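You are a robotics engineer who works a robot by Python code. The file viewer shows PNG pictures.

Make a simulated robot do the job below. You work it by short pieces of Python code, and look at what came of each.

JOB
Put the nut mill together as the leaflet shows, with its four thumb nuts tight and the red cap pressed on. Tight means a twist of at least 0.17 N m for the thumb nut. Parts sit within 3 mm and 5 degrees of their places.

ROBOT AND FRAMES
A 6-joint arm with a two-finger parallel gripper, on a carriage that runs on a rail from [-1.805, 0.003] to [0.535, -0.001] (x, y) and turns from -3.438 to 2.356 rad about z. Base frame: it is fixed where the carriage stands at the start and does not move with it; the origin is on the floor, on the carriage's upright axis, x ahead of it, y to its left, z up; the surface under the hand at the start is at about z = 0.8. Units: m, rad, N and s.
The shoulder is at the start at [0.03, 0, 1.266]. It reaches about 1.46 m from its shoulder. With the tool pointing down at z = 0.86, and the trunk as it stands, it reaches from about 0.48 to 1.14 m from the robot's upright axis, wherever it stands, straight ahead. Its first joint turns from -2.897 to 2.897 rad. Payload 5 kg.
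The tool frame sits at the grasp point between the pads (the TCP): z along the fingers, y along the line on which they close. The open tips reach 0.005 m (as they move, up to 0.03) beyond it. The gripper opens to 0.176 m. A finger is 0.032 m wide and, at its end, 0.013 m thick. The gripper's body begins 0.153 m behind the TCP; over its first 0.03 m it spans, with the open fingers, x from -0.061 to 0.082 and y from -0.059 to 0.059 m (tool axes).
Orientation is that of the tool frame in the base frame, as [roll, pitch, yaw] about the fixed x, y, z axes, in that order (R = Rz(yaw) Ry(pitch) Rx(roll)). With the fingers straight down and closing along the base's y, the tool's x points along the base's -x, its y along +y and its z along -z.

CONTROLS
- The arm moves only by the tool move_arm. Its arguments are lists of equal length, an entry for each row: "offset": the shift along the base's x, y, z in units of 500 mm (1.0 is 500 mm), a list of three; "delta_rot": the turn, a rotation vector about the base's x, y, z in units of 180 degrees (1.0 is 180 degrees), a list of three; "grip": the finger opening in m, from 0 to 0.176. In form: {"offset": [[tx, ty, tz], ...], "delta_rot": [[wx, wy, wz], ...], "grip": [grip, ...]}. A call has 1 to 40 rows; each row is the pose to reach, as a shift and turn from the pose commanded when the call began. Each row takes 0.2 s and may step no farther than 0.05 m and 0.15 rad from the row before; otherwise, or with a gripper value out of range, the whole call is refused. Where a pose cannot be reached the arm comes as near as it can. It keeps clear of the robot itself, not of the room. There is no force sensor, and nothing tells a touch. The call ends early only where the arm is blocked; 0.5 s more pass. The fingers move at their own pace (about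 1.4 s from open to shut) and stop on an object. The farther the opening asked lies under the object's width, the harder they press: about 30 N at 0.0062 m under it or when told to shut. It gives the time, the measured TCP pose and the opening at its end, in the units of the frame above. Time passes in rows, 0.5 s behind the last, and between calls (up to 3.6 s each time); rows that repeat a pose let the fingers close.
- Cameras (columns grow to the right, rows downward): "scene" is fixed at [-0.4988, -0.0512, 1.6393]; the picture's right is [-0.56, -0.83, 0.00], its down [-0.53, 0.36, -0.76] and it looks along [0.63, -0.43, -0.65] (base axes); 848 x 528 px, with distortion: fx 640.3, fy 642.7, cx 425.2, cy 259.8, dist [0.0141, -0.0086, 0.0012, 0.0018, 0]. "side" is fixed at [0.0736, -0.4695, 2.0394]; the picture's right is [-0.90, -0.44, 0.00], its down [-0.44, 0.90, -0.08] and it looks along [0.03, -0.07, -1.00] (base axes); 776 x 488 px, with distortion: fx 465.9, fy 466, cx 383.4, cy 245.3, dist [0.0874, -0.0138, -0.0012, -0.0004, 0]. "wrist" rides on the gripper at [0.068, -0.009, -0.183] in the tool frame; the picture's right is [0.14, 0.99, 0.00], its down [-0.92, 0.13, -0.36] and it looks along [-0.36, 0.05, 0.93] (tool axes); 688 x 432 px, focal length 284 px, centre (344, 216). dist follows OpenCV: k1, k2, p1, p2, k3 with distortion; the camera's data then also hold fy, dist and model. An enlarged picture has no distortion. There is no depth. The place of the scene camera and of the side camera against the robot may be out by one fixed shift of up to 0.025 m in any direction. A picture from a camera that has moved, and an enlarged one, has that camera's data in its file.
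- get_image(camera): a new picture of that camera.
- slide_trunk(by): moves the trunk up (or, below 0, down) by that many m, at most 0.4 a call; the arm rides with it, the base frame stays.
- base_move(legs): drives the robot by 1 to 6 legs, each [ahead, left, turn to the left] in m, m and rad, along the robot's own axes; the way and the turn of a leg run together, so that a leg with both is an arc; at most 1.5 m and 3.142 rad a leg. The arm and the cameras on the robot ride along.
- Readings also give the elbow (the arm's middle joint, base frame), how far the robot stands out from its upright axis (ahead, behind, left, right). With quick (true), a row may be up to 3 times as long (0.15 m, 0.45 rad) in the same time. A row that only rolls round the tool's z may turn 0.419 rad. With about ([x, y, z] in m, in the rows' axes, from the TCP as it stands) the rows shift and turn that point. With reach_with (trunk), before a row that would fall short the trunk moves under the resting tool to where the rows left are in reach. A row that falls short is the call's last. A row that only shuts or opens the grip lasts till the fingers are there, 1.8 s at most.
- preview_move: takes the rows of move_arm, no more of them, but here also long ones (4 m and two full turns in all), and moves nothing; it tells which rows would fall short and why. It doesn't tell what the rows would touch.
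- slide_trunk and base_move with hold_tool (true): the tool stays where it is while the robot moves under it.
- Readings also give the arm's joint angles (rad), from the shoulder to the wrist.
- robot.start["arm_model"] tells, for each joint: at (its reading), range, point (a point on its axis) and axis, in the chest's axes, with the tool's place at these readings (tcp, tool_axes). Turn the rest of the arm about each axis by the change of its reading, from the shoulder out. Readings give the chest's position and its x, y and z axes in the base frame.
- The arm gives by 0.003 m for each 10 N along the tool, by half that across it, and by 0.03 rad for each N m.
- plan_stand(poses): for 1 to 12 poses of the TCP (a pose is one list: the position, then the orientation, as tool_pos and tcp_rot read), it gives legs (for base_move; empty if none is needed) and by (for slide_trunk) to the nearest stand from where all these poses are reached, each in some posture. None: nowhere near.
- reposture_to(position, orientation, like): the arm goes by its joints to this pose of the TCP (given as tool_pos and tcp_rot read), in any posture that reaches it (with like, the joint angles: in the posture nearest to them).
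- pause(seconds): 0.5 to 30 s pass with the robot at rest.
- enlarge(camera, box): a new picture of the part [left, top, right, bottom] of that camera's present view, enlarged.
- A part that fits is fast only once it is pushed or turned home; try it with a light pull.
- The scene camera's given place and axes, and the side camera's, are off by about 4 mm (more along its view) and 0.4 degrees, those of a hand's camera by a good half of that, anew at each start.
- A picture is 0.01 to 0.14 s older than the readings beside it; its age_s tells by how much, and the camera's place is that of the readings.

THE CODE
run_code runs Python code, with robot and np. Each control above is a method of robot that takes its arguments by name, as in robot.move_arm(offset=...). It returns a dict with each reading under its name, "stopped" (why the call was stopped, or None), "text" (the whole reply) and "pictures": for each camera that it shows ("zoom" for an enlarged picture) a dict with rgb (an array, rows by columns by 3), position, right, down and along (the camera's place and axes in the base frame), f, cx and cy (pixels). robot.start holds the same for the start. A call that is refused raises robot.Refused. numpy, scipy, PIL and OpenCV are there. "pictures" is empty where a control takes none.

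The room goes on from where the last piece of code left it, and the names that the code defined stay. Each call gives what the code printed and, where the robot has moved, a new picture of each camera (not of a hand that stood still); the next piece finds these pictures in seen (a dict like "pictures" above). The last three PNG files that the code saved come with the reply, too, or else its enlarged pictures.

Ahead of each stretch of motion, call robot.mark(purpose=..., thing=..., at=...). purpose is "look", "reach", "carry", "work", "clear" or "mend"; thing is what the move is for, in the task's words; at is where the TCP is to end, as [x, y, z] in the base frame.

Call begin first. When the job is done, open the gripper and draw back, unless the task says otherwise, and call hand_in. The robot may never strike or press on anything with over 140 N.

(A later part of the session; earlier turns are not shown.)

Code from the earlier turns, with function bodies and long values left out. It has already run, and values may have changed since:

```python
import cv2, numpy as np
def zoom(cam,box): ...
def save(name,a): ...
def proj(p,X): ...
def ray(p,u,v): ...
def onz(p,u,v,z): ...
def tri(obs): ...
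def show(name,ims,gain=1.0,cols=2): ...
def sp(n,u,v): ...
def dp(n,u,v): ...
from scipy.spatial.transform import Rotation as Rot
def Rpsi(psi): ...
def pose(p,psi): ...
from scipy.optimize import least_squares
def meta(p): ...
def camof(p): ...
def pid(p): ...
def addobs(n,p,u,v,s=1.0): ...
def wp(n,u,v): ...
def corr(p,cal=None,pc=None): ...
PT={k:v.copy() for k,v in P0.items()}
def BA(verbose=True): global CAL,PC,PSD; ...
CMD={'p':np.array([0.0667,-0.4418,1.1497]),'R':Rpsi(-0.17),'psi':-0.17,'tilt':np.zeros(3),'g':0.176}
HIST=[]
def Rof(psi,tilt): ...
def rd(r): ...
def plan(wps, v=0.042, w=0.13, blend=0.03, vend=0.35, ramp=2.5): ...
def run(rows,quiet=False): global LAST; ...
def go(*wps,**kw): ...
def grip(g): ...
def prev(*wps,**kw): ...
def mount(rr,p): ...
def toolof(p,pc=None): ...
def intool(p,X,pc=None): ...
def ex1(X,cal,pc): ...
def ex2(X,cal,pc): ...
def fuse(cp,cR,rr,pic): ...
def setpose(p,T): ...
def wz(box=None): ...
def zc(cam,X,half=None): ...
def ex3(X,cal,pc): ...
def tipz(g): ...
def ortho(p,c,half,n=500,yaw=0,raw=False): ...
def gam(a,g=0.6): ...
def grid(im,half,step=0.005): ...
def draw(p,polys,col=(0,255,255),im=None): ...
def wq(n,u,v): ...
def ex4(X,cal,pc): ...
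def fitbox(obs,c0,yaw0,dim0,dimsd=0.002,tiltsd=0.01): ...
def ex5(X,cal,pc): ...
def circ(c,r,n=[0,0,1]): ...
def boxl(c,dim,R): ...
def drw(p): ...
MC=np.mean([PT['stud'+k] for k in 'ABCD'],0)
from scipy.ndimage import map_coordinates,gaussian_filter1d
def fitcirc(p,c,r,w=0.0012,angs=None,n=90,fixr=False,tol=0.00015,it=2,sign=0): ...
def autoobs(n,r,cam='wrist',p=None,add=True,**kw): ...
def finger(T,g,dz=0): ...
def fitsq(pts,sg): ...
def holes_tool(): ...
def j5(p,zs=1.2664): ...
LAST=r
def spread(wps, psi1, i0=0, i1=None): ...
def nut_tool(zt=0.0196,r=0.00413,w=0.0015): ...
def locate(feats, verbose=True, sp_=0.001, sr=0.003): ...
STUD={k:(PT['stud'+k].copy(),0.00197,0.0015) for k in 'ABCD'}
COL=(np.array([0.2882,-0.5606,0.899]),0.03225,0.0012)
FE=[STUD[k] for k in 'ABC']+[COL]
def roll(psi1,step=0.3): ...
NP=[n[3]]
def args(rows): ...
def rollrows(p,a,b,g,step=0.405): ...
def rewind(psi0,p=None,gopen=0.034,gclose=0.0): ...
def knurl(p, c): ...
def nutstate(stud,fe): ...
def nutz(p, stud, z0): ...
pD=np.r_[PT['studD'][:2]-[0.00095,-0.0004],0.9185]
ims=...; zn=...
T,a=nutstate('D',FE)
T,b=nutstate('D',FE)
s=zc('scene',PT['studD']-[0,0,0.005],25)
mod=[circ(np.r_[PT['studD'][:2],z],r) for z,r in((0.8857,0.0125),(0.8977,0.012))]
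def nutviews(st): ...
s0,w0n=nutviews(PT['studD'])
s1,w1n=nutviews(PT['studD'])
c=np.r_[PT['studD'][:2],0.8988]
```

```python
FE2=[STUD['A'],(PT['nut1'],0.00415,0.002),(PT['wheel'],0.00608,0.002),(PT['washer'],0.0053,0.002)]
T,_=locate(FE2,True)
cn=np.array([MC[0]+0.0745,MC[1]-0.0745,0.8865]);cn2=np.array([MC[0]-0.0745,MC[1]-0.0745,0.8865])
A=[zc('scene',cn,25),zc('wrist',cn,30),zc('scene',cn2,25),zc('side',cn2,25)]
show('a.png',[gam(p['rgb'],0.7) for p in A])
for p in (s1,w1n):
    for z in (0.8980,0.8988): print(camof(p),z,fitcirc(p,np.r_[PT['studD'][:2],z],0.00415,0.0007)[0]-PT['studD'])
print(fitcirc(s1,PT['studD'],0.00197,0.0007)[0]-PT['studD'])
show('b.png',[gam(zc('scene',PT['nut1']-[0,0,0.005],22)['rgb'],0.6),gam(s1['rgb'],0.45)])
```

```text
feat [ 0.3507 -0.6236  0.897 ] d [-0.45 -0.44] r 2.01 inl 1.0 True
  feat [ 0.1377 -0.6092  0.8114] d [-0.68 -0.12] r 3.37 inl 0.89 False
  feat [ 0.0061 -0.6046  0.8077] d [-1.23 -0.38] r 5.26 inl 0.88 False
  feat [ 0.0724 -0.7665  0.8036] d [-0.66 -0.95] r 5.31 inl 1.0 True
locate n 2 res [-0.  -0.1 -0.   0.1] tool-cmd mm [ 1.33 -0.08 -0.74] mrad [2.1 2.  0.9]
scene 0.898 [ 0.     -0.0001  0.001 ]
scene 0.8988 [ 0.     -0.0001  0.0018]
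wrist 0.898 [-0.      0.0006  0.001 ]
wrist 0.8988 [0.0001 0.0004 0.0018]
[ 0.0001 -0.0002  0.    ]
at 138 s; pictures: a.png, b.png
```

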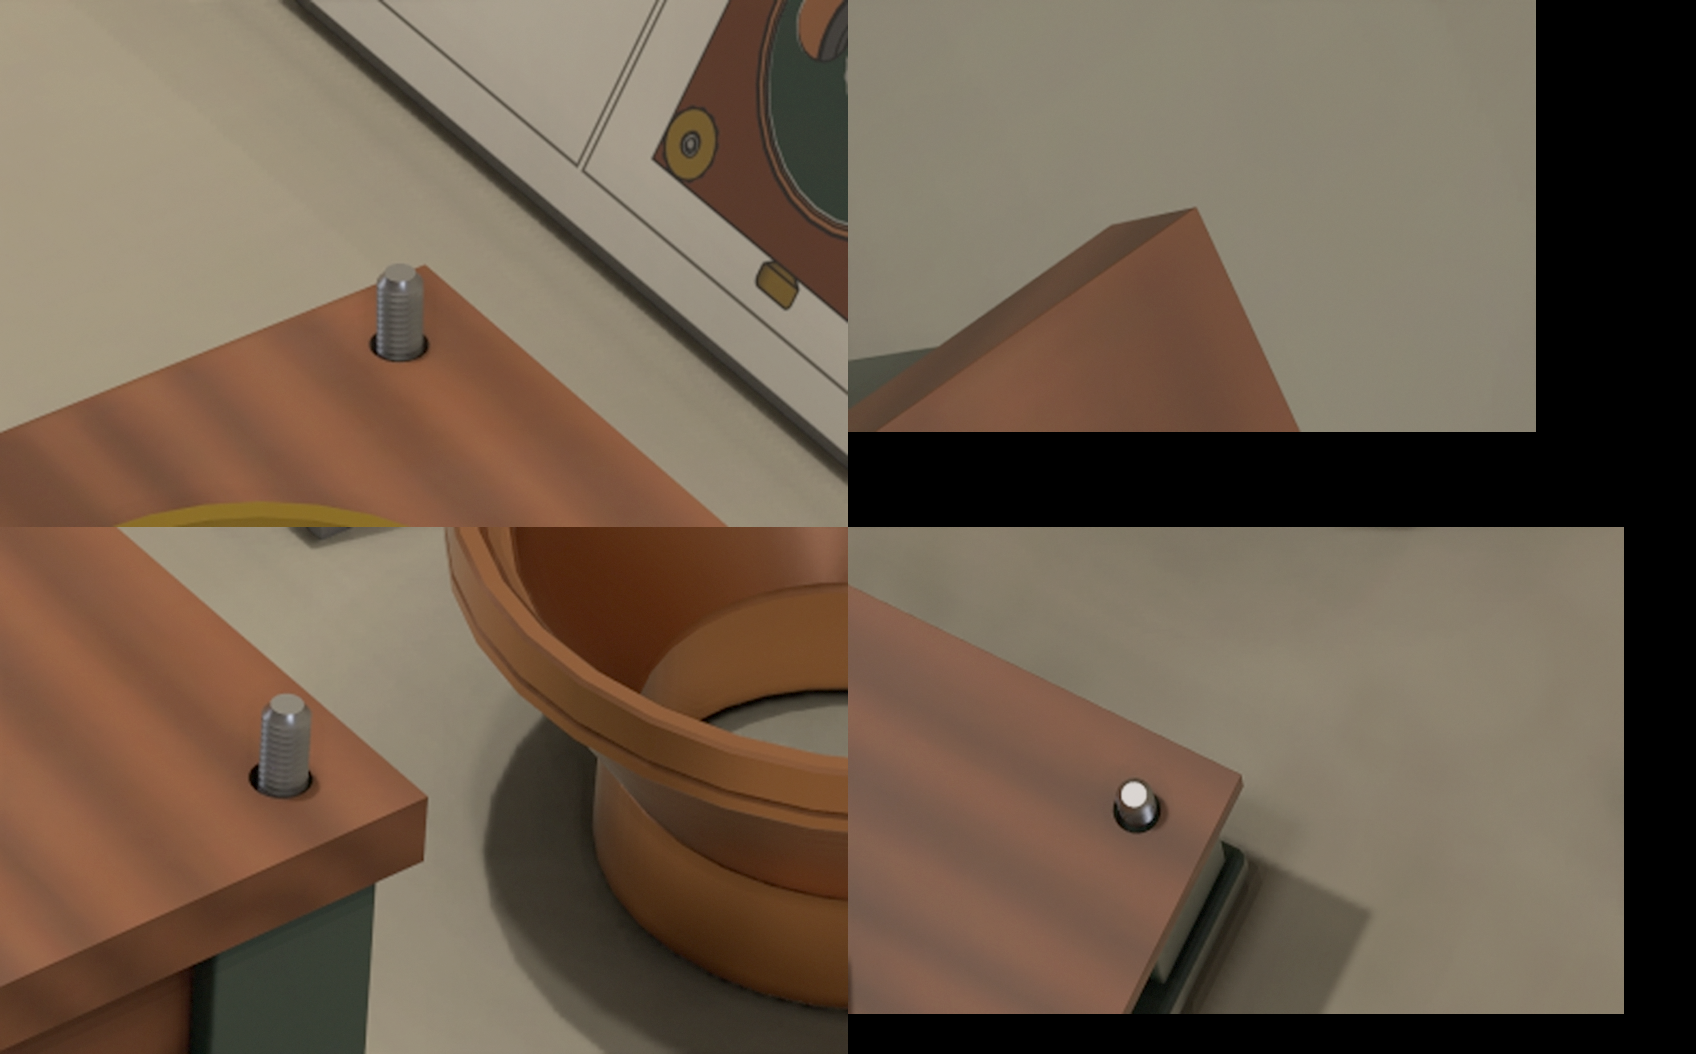

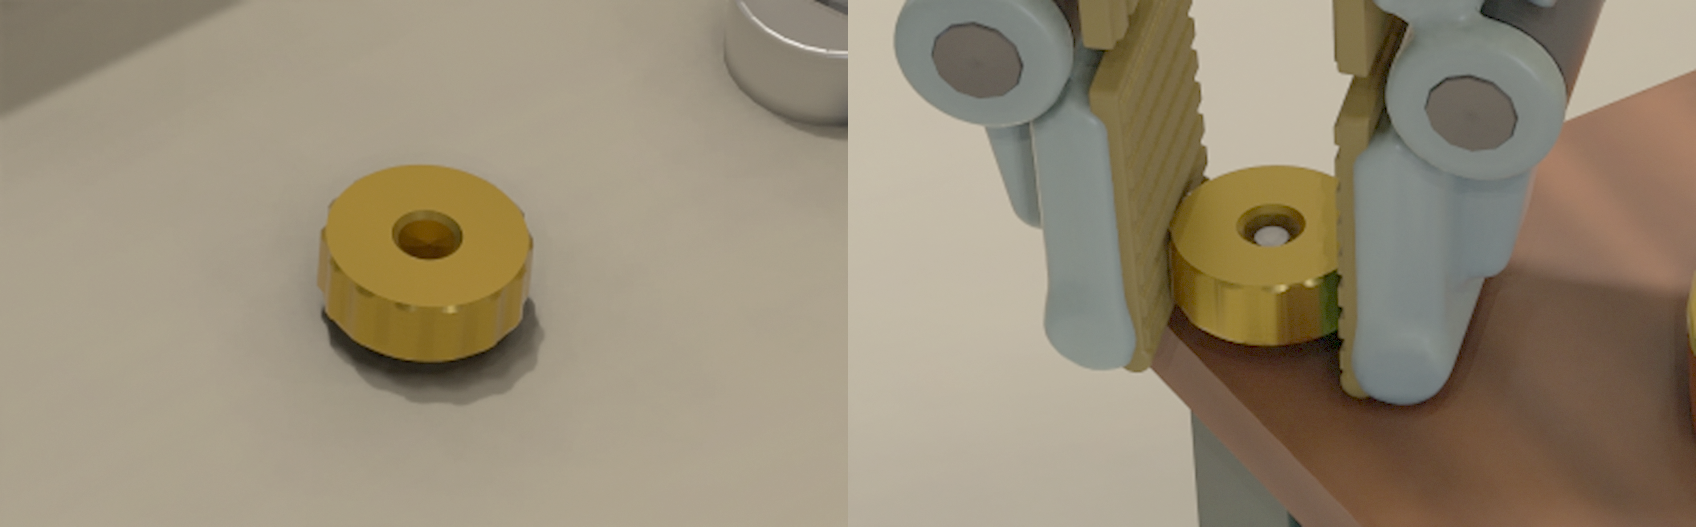

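```python
print(tri([(corr(A[0]),425,265),(corr(A[1]),349,207)]),tri([(corr(A[2]),427,270),(corr(A[3]),394,247)]))
def zon(p,u,v,xy):
    q=corr(p);d=ray(q,u,v);k=((np.array(xy[:2])-q['position'][:2])@d[:2])/(d[:2]@d[:2]);return q['position']+k*d
X=tri([(corr(A[2]),427,270),(corr(A[3]),394,247)])[0];print('thick',X[2]-zon(A[2],423,334,X)[2])
print('nut top',zon(s1,1271-848,223,PT['studD']),'stud',zon(s1,1271-848,236,PT['studD']))
for y in HIST[-14:]: print(round(y[1]),np.round(y[2]*1000,1),np.round(y[3]*1000,1),y[4])
```

```text
(array([ 0.363 , -0.6359,  0.886 ]), [0.00015235424289900416, 0.00015235424289903148]) (array([ 0.2128, -0.6352,  0.8863]), [0.00013368230454014916, 0.00013368230454002374])
thick 0.009845821652319509
nut top [ 0.351  -0.4987  0.8991] stud [ 0.351  -0.4986  0.8971]
55 [ 0.9 -0.8 -1.2] [ 2.9  2.4 -6.3] 0.0234
55 [ 1.2 -0.6 -0.3] [ 2.9  2.4 -4.3] 0.0234
55 [ 1.2 -0.6  1.8] [ 2.9  2.4 -4.3] 0.0234
-110 [0.8 1.3 2.2] [-2.1  0.1  5.3] 0.0234
-282 [0.8 0.8 1.7] [-0.2  3.7  1.2] 0.0234
57 [0.3 0.6 1. ] [-2.2  2.1  4.8] 0.0249
-281 [ 0.5 -1.1 -0.8] [ 4.4 -3.5 -6.2] 0.0249
57 [ 0.2 -1.3 -1.1] [ 3.9  4.1 -3.2] 0.0233
-281 [ 1.6 -0.5 -1.2] [1.1 0.4 1.8] 0.0233
57 [-0.  -0.5  0.3] [-0.   5.5 -0.3] 0.0247
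-281 [ 0.8 -1.4 -2.1] [-3.8  1.4 -3.2] 0.0247
57 [ 0.1 -0.4  0.4] [ 3.   4.7 -0.2] 0.0229
-213 [ 1.8 -0.3 -0.7] [-4.9 -2.8 -0. ] 0.0249
-224 [ 1.8 -0.4 -0.9] [3.  4.  3.9] 0.0245
at 138 s; pictures: none, as the robot has not moved
```

```python
TABLE=0.7985
def yawpic():
    return [wz(b) for b in ([440,20,688,176],[440,176,688,332],[0,20,248,176],[220,0,468,156])]
def yawdiff(A,B):
    # turn of the hand about z between two sets of pictures (mrad), from tracked corners
    src=[];dst=[]
    for a,b in zip(A,B):
        ga=cv2.cvtColor(a['rgb'],cv2.COLOR_RGB2GRAY);gb=cv2.cvtColor(b['rgb'],cv2.COLOR_RGB2GRAY)
        pts=cv2.goodFeaturesToTrack(cv2.GaussianBlur(ga,(0,0),1.5),60,0.05,12,blockSize=7)
        if pts is None: continue
        q,st,er=cv2.calcOpticalFlowPyrLK(ga,gb,pts,None,winSize=(25,25),maxLevel=3)
        ca=corr(a);cb=dict(ca);cb.update(f=b['f'],cx=b['cx'],cy=b['cy'])
        for x,y,s in zip(pts[:,0],q[:,0],st[:,0]):
            if s: src.append(ray(ca,*x));dst.append(ray(cb,*y))
    src=np.array(src);dst=np.array(dst);c=ca['position'];t=toolof(A[0])[0]
    P=c+src*((0.83-c[2])/src[:,2])[:,None];ok=(src[:,2]<-0.35)
    P=P[ok];dst=dst[ok]
    def f(x):
        R=Rot.from_rotvec(x[3:]);c2=t+x[:3]+R.apply(c-t);d=R.inv().apply(P-c2);d/=np.linalg.norm(d,axis=1)[:,None]
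        return np.r_[(d-dst).ravel()/0.0005,x[:3]/0.001,x[3:5]/0.002]
    s=least_squares(f,np.zeros(6),loss='cauchy',x_scale=1e-3);return np.round(s.x*1000,2),len(P),np.round(np.median(np.abs(s.fun)),2)
robot.mark(purpose='work',thing='thumb nut',at=pD.tolist())
run(np.array(rollrows(CMD['p'],-224,-243,0.0,0.12)));print(LAST['joint angles'])
T,_=locate(FE2+[COL],False);Y0=yawpic();s2,w2n=nutviews(PT['studD'])
robot.mark(purpose='clear',thing='thumb nut',at=[pD[0],pD[1],0.955])
grip(0.04);print(LAST['joint angles'])
T,_=locate(FE2+[COL],False);Y1=yawpic();s3,w3n=nutviews(PT['studD'])
print(yawdiff(Y0,Y1))
show('b.png',[gam(p['rgb'],0.6) for p in(s2,s3,w2n,w3n)])
```

```text
t 138.7 n 4 pos [ 0.3516 -0.498   0.9179] psi -243.0 err mm [ 1.5  0.1 -0.6] mrad [-3.4  2.3 13.6] open 0.0241 q6 2.271 stop None
[1.953, 0.386, 0.0, 2.299, 0.0, 0.452, 2.271]
locate n 2 res [-0.1  0.3  0.1 -0.5] tool-cmd mm [ 1.11 -0.28 -1.91] mrad [-2.   0.   9.4]
t 140.3 n 1 pos [ 0.3514 -0.4984  0.9188] psi -243.0 err mm [ 1.3 -0.3  0.3] mrad [-1.6  1.   2.6] open 0.0396 q6 2.286 stop None
[1.951, 0.386, 0.0, 2.295, -0.002, 0.461, 2.286]
locate n 2 res [ 0.5  0.3 -0.6 -0.4] tool-cmd mm [ 0.49 -0.88 -0.9 ] mrad [-2.4 -0.  -1.8]
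(array([ -0.6 ,  -1.62,   1.41,   4.91,  -2.12, -16.37]), 57, np.float64(0.65))
at 140 s; pictures: scene, wrist, side, b.png
```

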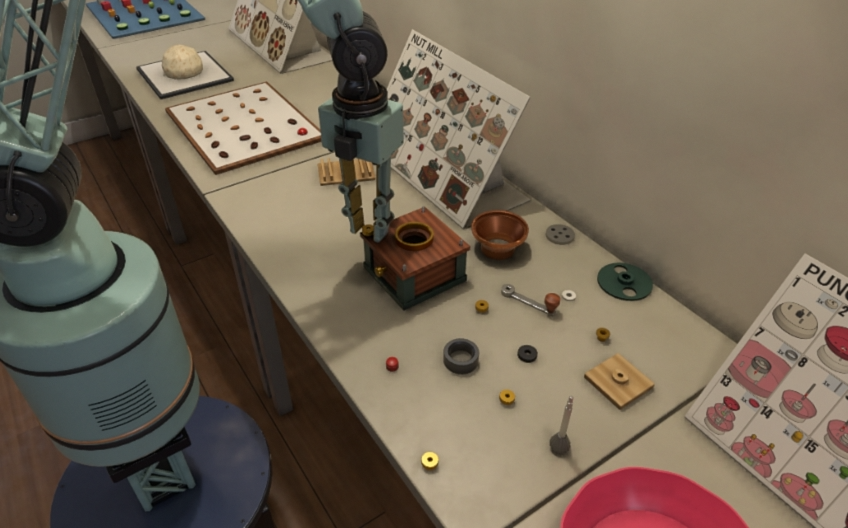

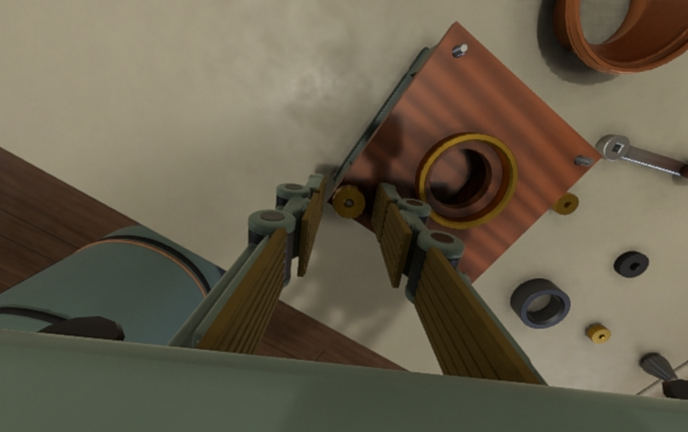

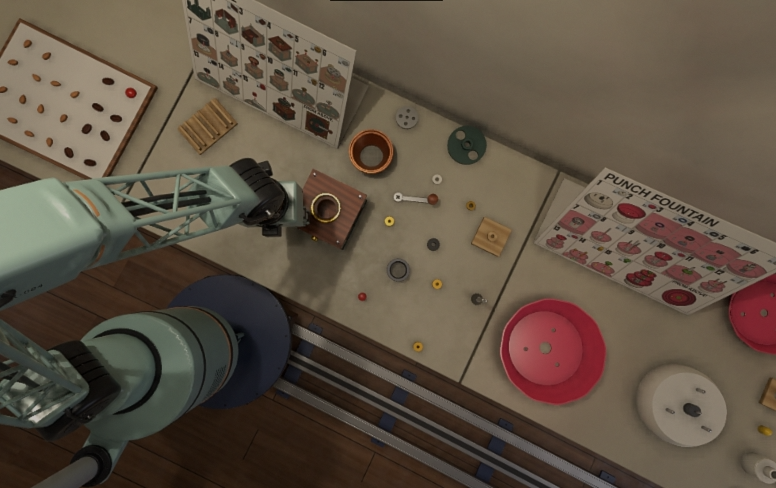

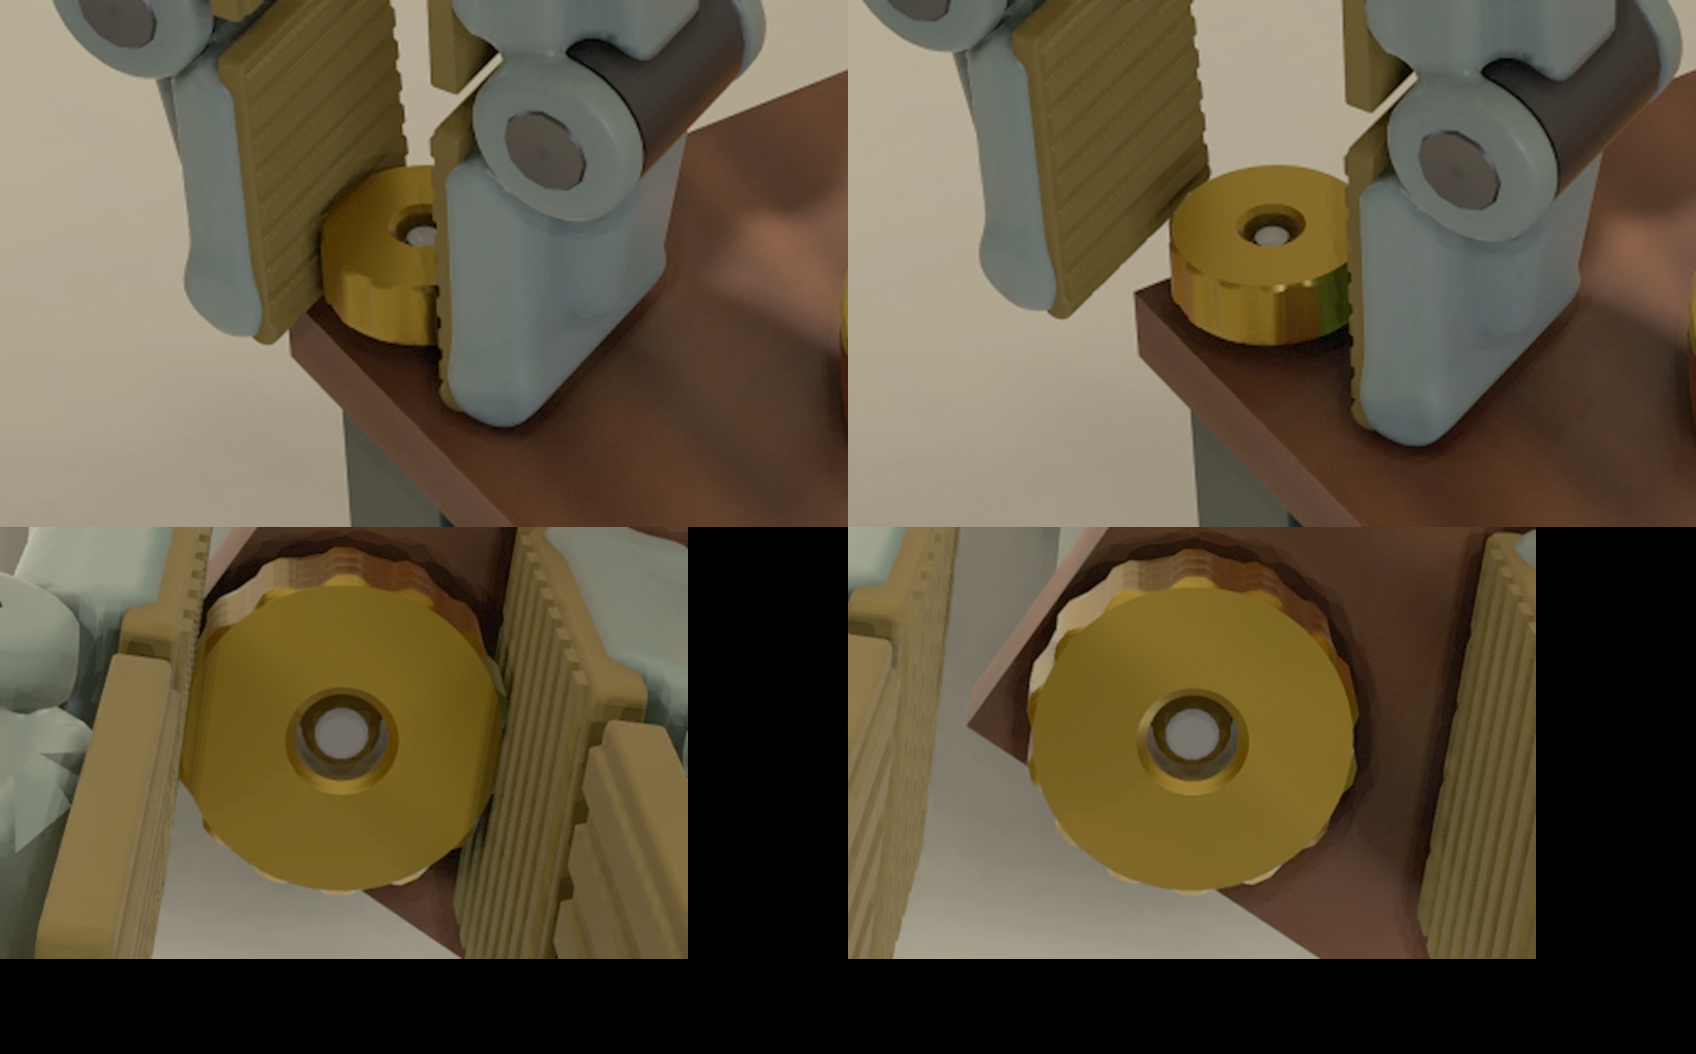

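```python
OFF=np.array([0.0007,-0.0006,0.0])
def lim(p):
    q1=-np.arctan2(p[1]+0.0012,p[0]-0.5527)-0.003
    return np.degrees(2.955-q1),np.degrees(-2.955-q1)
def nutfeat(k): return (np.r_[PT['stud'+k][:2],0.8991],0.00417,0.0006)
def nut_tool2(zt=0.0196):
    T=toolof(wz());g=T[0]+T[1]@np.array([0,0,zt]);p=zc('wrist',g,40)
    c,rr,f=fitcirc(p,g,0.0119,0.0016,angs=[(a,a+100) for a in(CMD['psi']+130,CMD['psi']-50)],fixr=False)
    c2,r2,f2=fitcirc(p,np.r_[c[:2],g[2]] if abs(rr-0.0119)<0.0006 else g,0.00417,0.0006)
    print(' nut in tool',np.round(intool(p,c)*1000,2),round(rr*1000,2),round(f,2),np.round(intool(p,c2)*1000,2),round(r2*1000,2),round(f2,2))
    return (intool(p,c2) if abs(r2-0.00417)<0.0002 else intool(p,c)),p
def fetch_nut(n,k,psim):
    p=CMD['p'].copy();c=PT[n]-OFF;zg=0.8308;u=(c-p)*[1,1,0];u/=np.linalg.norm(u)
    robot.mark(purpose='reach',thing='thumb nut',at=[c[0],c[1],zg])
    w=spread([dict(p=[p[0],p[1],0.95],v=0.025),dict(p=np.r_[p[:2]+0.03*u[:2],0.962],g=0.04),dict(p=np.r_[c[:2]-0.02*u[:2],0.945]),dict(p=[c[0],c[1],0.9]),dict(p=[c[0],c[1],0.85],v=0.028),dict(p=[c[0],c[1],zg],v=0.012)],psim,0,5)
    go(*w,w=0.146)
    r=grip(0.0);assert 0.022<r['opening']<0.026
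    o,pic=nut_tool2();assert np.abs(o[:2]).max()<0.002
    st=PT['stud'+k];hi,lo=lim(st);t=st-OFF-Rpsi(hi).apply([o[0],o[1],0]);p=CMD['p'].copy();u=(t-p)*[1,1,0];u/=np.linalg.norm(u)
    robot.mark(purpose='carry',thing='thumb nut',at=[t[0],t[1],0.921])
    w=spread([dict(p=[p[0],p[1],0.89],v=0.03),dict(p=np.r_[p[:2]+0.015*u[:2],0.953]),dict(p=np.r_[t[:2]-0.012*u[:2],0.958]),dict(p=[t[0],t[1],0.941],v=0.015),dict(p=[t[0],t[1],0.933],v=0.005),dict(p=[t[0],t[1],0.9208],v=0.004)],hi,0,4)
    go(*w,w=0.146)
    return pic
pic=fetch_nut('nut1','B',-85)
COL=(np.array([0.2882,-0.5606,0.8995]),0.03225,0.0012)
T,ims=locate([STUD['A'],STUD['C'],COL,(PT['wheel'],0.00608,0.0007),(PT['washer'],0.0053,0.0015)])
o,pic2=nut_tool2()
show('a.png',[gam(x['rgb'],0.7) for x in(pic,pic2)])
```

```text
t 145.2 n 22 pos [ 0.1376 -0.6078  0.8313] psi -85.0 err mm [0.6 0.8 0.5] mrad [ 0.2 -2.6  1.9] open 0.0396 q6 -0.691 stop None
t 145.9 n 1 pos [ 0.1376 -0.6078  0.8312] psi -85.0 err mm [0.6 0.8 0.4] mrad [ 0.2 -2.6  1.9] open 0.0232 q6 -0.691 stop None
 nut in tool [ 0.05 -0.12 19.6 ] 13.21 0.51 [-0.51 -0.18 19.6 ] 3.75 0.7
t 150.7 n 23 pos [ 0.2253 -0.6238  0.9233] psi 51.7 err mm [ 0.4 -1.2  2.5] mrad [-0.6  2.5 -2.6] open 0.0232 q6 -2.95 stop None
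  feat [ 0.3507 -0.6236  0.897 ] d [-0.04  0.73] r 1.99 inl 0.97 True
  feat [ 0.2259 -0.4982  0.8971] d [2.31 1.21] r 2.89 inl 0.44 False
  feat [ 0.2882 -0.5606  0.8995] d [0.24 0.8 ] r 32.22 inl 0.78 True
  feat [ 0.0061 -0.6046  0.8077] d [ 0.73 -0.35] r 6.08 inl 0.97 True
locate n 3 res [-0.6  1.   0.3 -1.4  0.4  0.4] tool-cmd mm [-0.16 -1.5   1.88] mrad [-0.9  2.8 -4.9]
 nut in tool [ 0.24 -0.05 19.6 ] 13.17 0.59 [-0.4 -0.1 19.6] 3.71 0.78
at 151 s; pictures: scene, wrist, side, a.png
```

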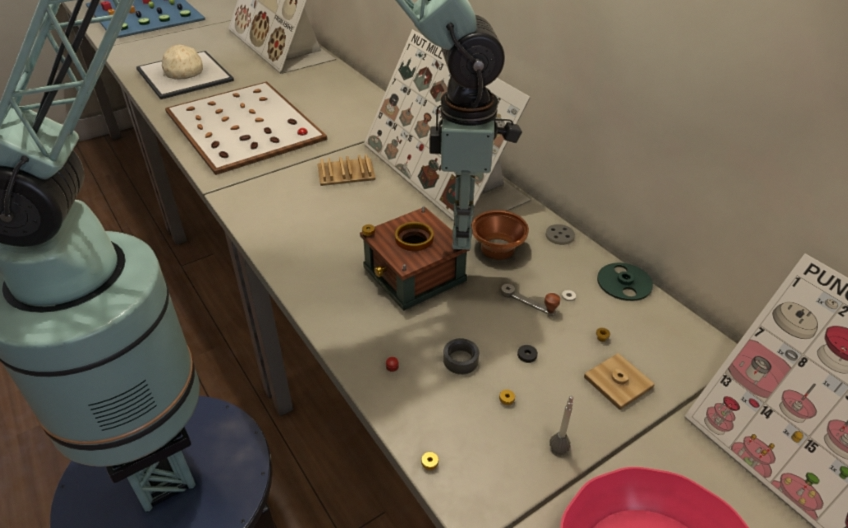

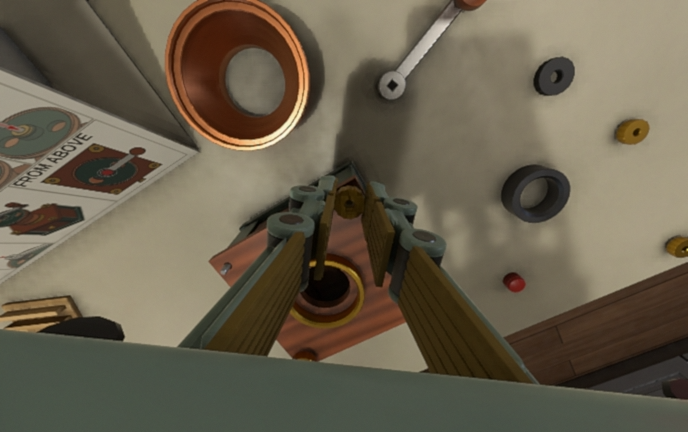

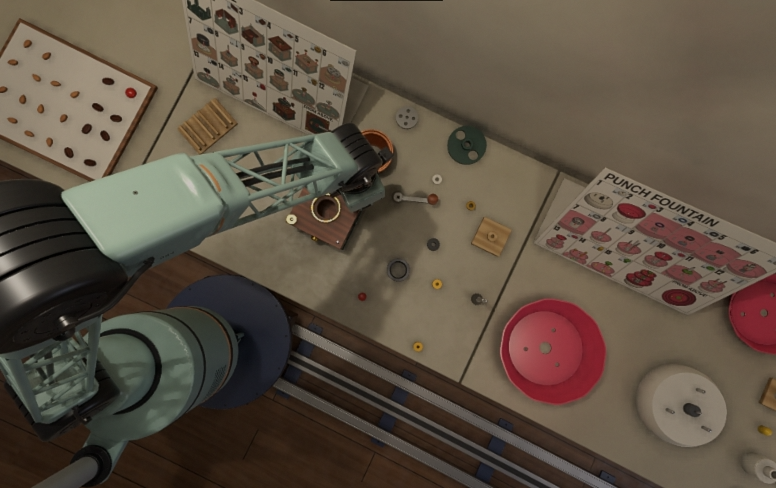

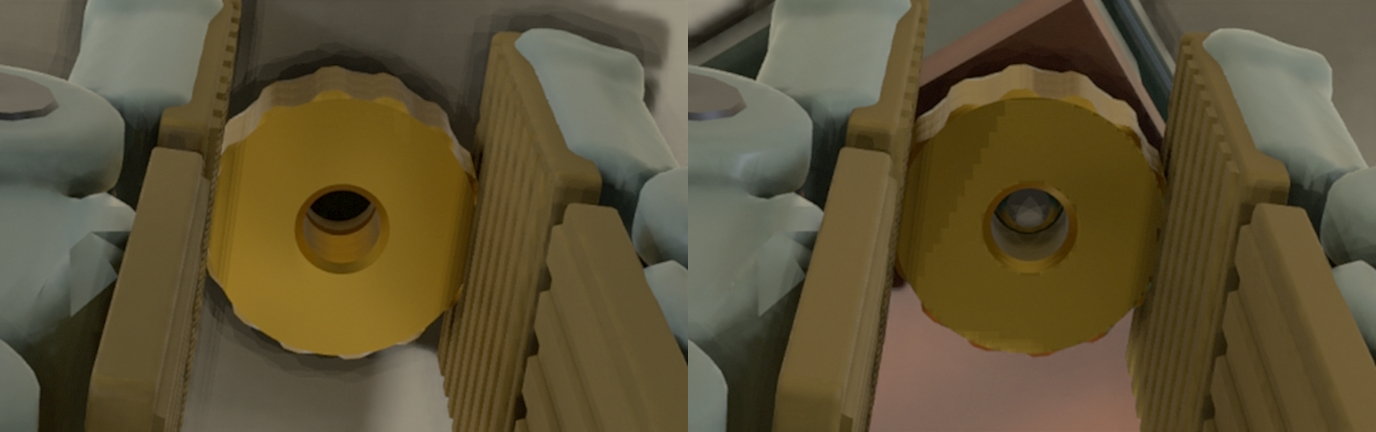

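```python
def stroke_rows(hi,lo,rew=True,gopen=0.034):
    p=CMD['p'];rows=[]
    if rew:
        rows=[np.r_[p,CMD['psi'],gopen,0,0,0]]+rollrows(p,CMD['psi'],hi,gopen)+[np.r_[p,hi,0,0,0,0]]
    return np.array(rows+rollrows(p,hi,lo,0.0))
def nutheight(k):
    st=PT['stud'+k];s=zc('scene',st-[0,0,0.004],22);best=None
    for z in np.arange(0.8985,0.9040,0.0008):
        try: c,r,f=fitcirc(s,np.r_[st[:2],z],0.0119,0.0007,angs=[(-110,45)],fixr=True)
        except Exception: continue
        u,v=proj(corr(s),c)[0];X=zon(s,u,v,st)
        if best is None or f>best[0]: best=(f,X)
    return best,s
def screw(k):
    hi,lo=lim(PT['stud'+k])
    robot.mark(purpose='work',thing='thumb nut',at=CMD['p'].tolist())
    run(stroke_rows(hi,lo,False))
    for i in range(3): run(stroke_rows(hi,lo))
    hi5=hi-(hi-lo-315)  # back by a multiple of 45 deg
    hi5=hi
    run(stroke_rows(hi5,-33))
screw('B')
s0,w0n=nutviews(PT['studB']);print(nutheight('B')[0],nutheight('D')[0])
show('a.png',[gam(p['rgb'],0.6) for p in(s0,w0n)])
```

```text
t 155.2 n 16 pos [ 0.2251 -0.6239  0.922 ] psi -286.9 err mm [ 0.2 -1.3  1.2] mrad [-9.1  1.1 -3.7] open 0.0232 q6 2.951 stop None
t 165.3 n 34 pos [ 0.2267 -0.6233  0.9191] psi -286.9 err mm [ 1.8 -0.7 -1.7] mrad [-3.3 -0.7 -0.7] open 0.0248 q6 2.951 stop None
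t 175.8 n 34 pos [ 0.2258 -0.6224  0.9211] psi -286.9 err mm [0.9 0.2 0.3] mrad [-0.8 -2.5  1.3] open 0.0232 q6 2.95 stop None
t 185.7 n 34 pos [ 0.2264 -0.6225  0.9221] psi -286.9 err mm [1.5 0.1 1.3] mrad [-0.2 -0.6  0.3] open 0.0247 q6 2.95 stop None
t 193.2 n 23 pos [ 0.2257 -0.6214  0.9221] psi -33.0 err mm [0.8 1.2 1.3] mrad [-3.9  2.5  6.4] open 0.023 q6 -1.485 stop None
(np.float64(0.8653846153846154), array([ 0.2256, -0.6233,  0.8988])) (np.float64(0.9615384615384616), array([ 0.351 , -0.4986,  0.8988]))
at 193 s; pictures: scene, wrist, side, a.png
```

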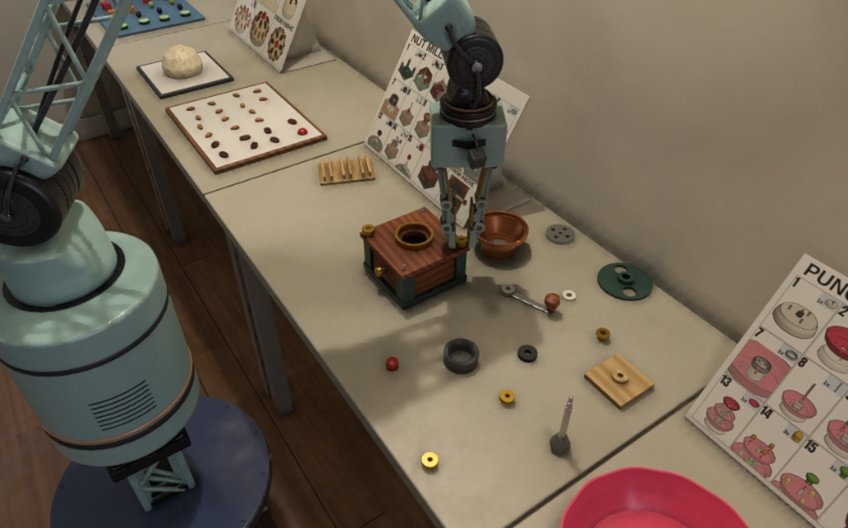

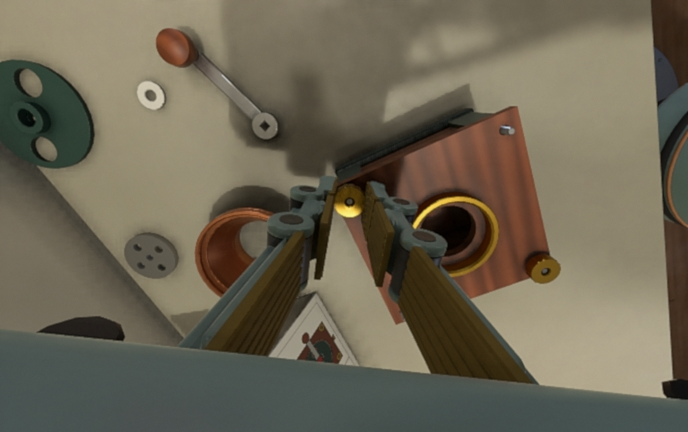

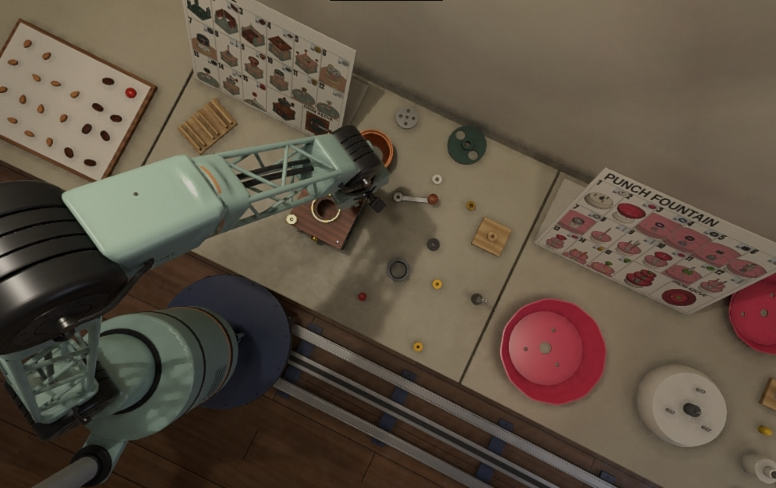

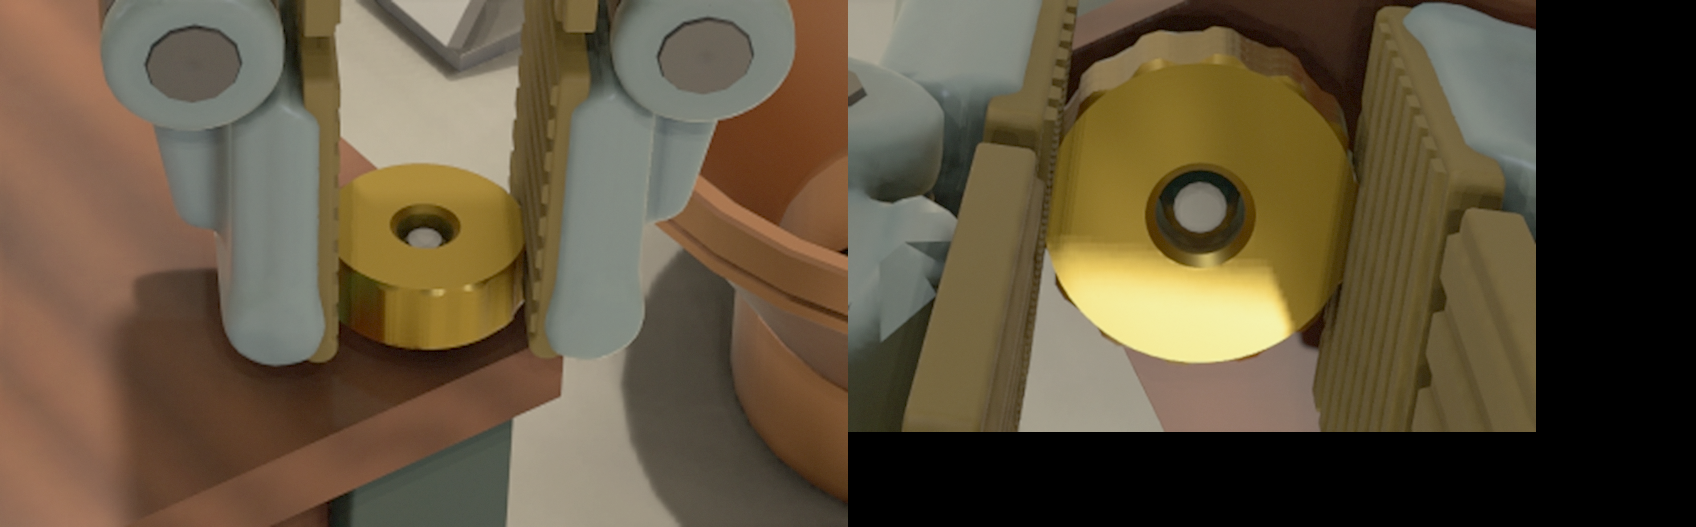

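```python
robot.mark(purpose='work',thing='thumb nut',at=CMD['p'].tolist())
r0=run(np.array(rollrows(CMD['p'],-33,-87,0.0,0.25)))
Y0=yawpic();s1,w1n=nutviews(PT['studB'])
print(r0['joint angles'])
c=np.r_[PT['studB'][:2],0.8988]
show('a.png',[gam(ortho(p,c,0.018,450),0.6) for p in(w0n,w1n)])
```

```text
t 194.7 n 5 pos [ 0.226  -0.6214  0.922 ] psi -87.0 err mm [1.1 1.2 1.2] mrad [4.  0.8 0.8] open 0.023 q6 -0.532 stop None
[2.051, 0.55, 0.0, 1.929, -0.005, 0.668, -0.532]
at 195 s; pictures: scene, wrist, side, a.png
```

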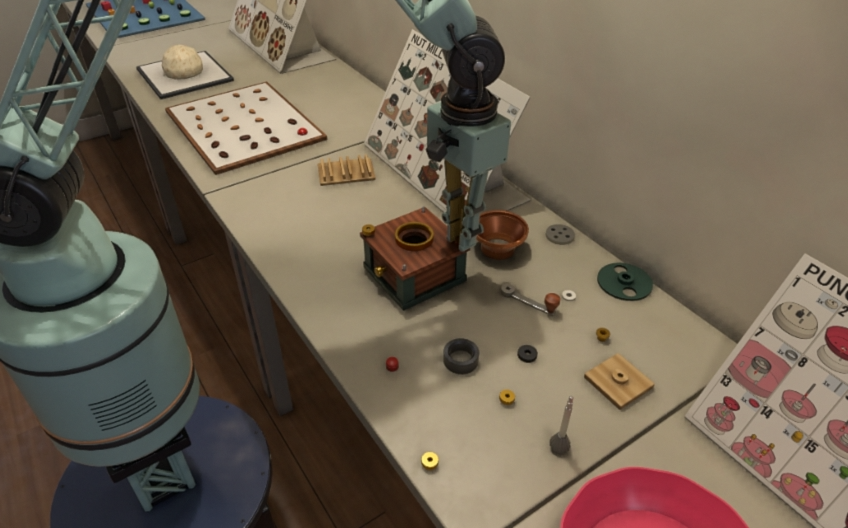

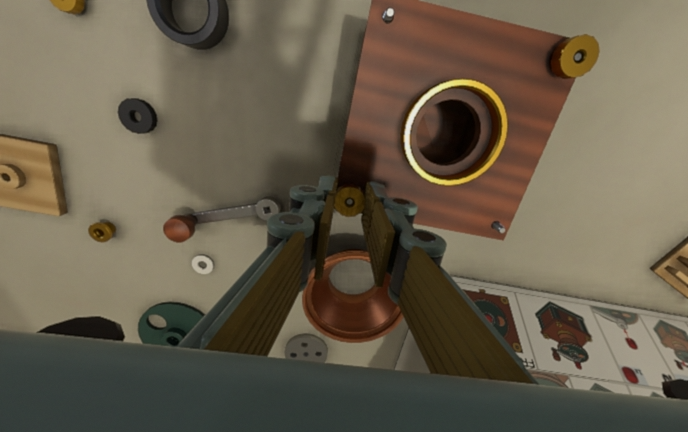

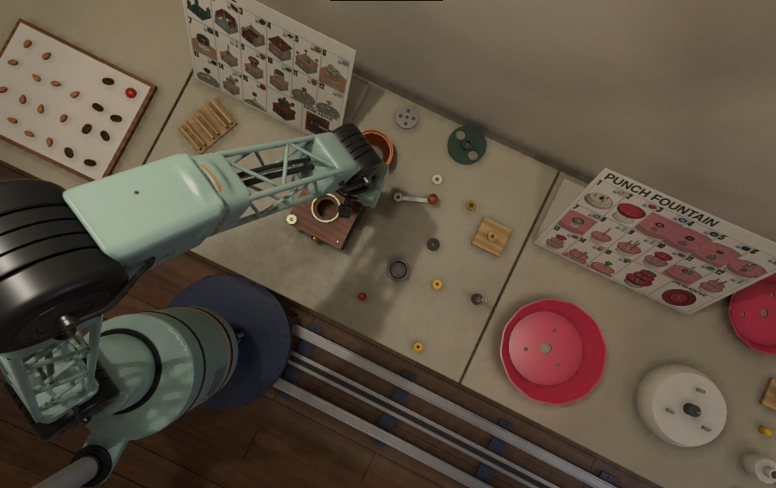

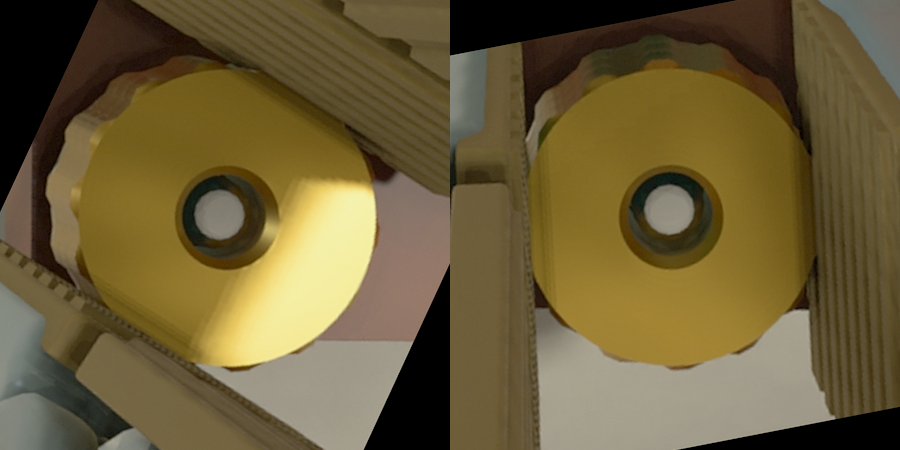

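```python
robot.mark(purpose='work',thing='thumb nut',at=CMD['p'].tolist())
W=[w1n]
for i in range(6):
    r0=run(np.array(rollrows(CMD['p'],CMD['psi'],CMD['psi']-33,0.0,0.3)))
    W.append(zc('wrist',c,34))
    if r0['opening']>0.0235: break
print(r0['joint angles'])
show('a.png',[gam(p['rgb'],0.6) for p in W])
```

```text
t 195.6 n 3 pos [ 0.2262 -0.6216  0.9219] psi -120.0 err mm [1.3 1.  1.1] mrad [4.4 1.6 4.8] open 0.023 q6 0.042 stop None
t 196.8 n 3 pos [ 0.2262 -0.6217  0.9219] psi -153.0 err mm [1.3 0.9 1.1] mrad [2.8 0.3 3.8] open 0.0239 q6 0.614 stop None
[2.051, 0.548, 0.0, 1.93, -0.002, 0.663, 0.614]
at 197 s; pictures: scene, wrist, side, a.png
```

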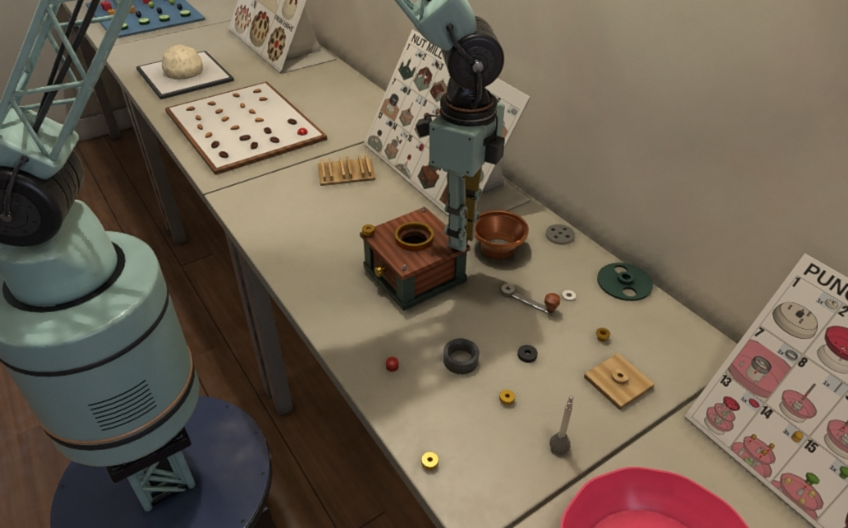

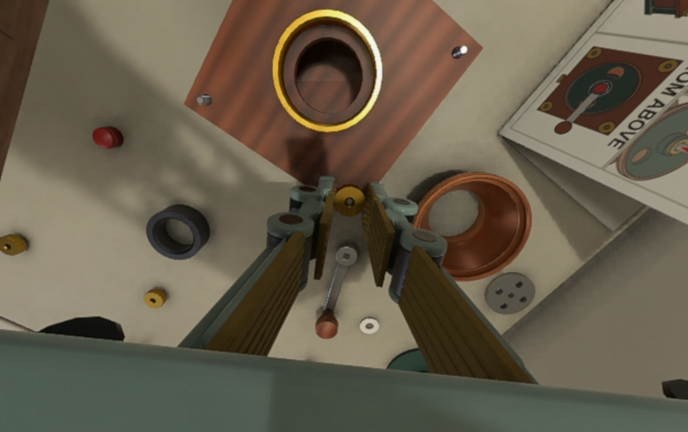

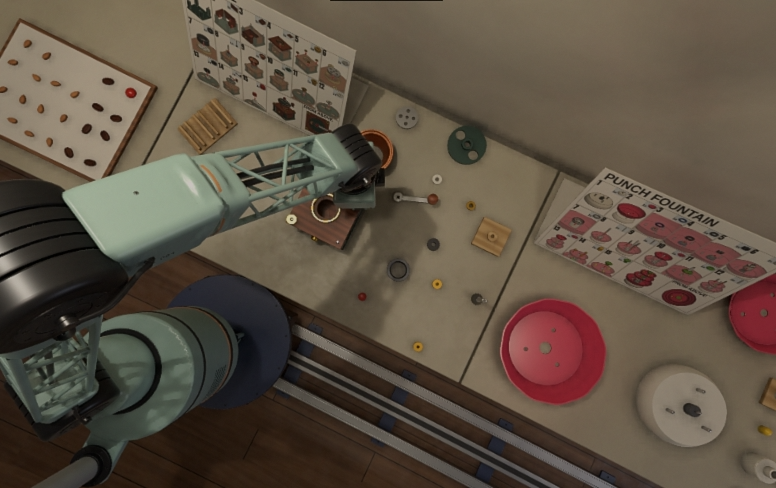

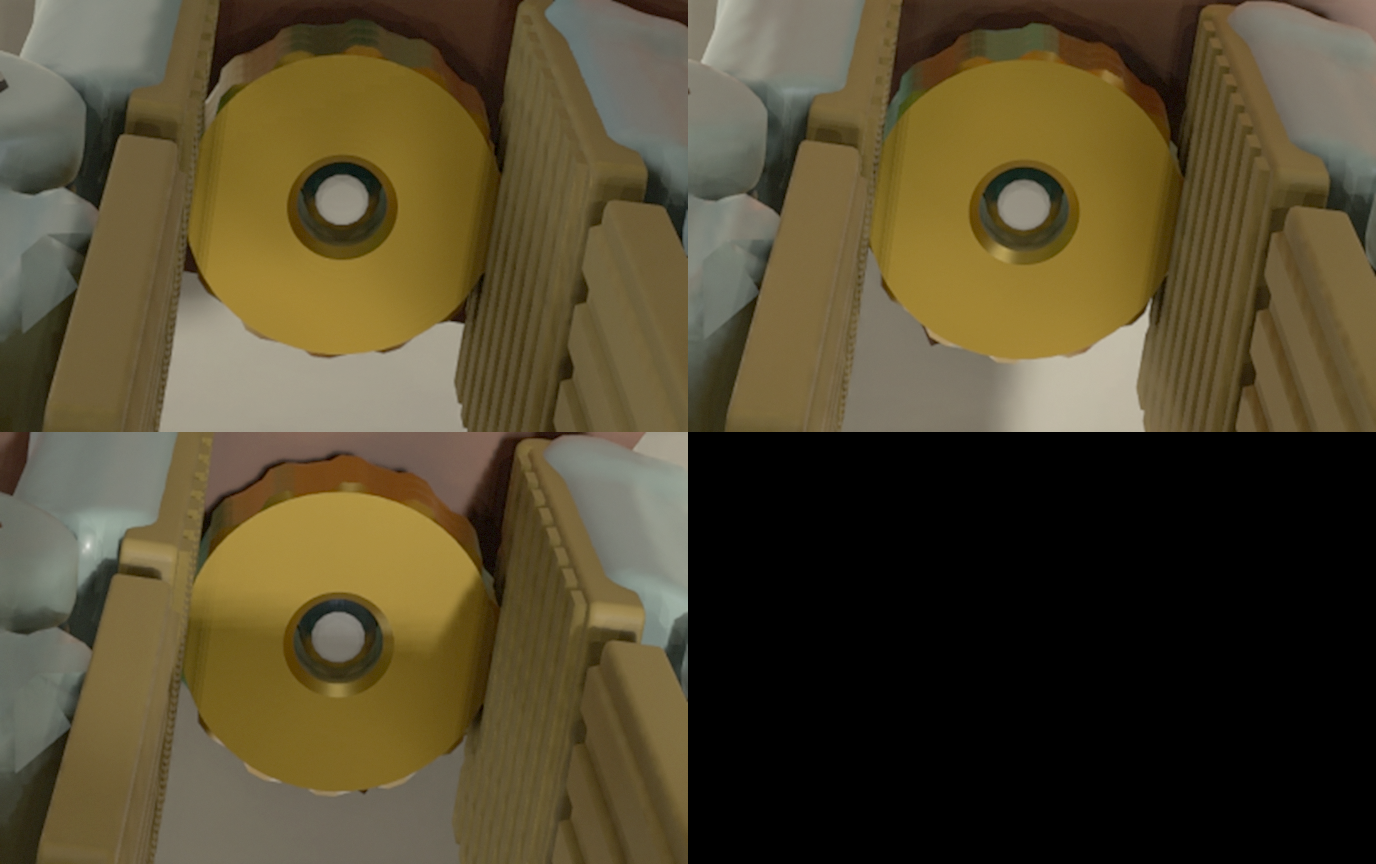

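```python
robot.mark(purpose='work',thing='thumb nut',at=CMD['p'].tolist())
r0=run(np.array(rollrows(CMD['p'],CMD['psi'],CMD['psi']-48,0.0,0.25)))
Y0=yawpic();a=zc('wrist',c,34)
robot.mark(purpose='clear',thing='thumb nut',at=[CMD['p'][0],CMD['p'][1],0.955])
r1=grip(0.04);Y1=yawpic();b=zc('wrist',c,34)
print(r0['joint angles'],r1['joint angles'],yawdiff(Y0,Y1))
show('a.png',[gam(p['rgb'],0.6) for p in(a,b)])
```

```text
t 198.1 n 5 pos [ 0.2259 -0.6229  0.9212] psi -201.0 err mm [ 1.  -0.3  0.4] mrad [ 3.5  1.9 -1.5] open 0.0246 q6 1.459 stop None
t 198.8 n 1 pos [ 0.2259 -0.6229  0.9212] psi -201.0 err mm [ 1.  -0.3  0.4] mrad [ 3.5  1.9 -1.5] open 0.0402 q6 1.461 stop None
[2.049, 0.55, 0.0, 1.93, -0.003, 0.663, 1.459] [2.049, 0.55, 0.0, 1.93, -0.003, 0.663, 1.461] (array([ 0.02,  0.02, -0.  ,  0.06,  0.09, -1.03]), 92, np.float64(0.24))
at 199 s; pictures: scene, wrist, side, a.png
```

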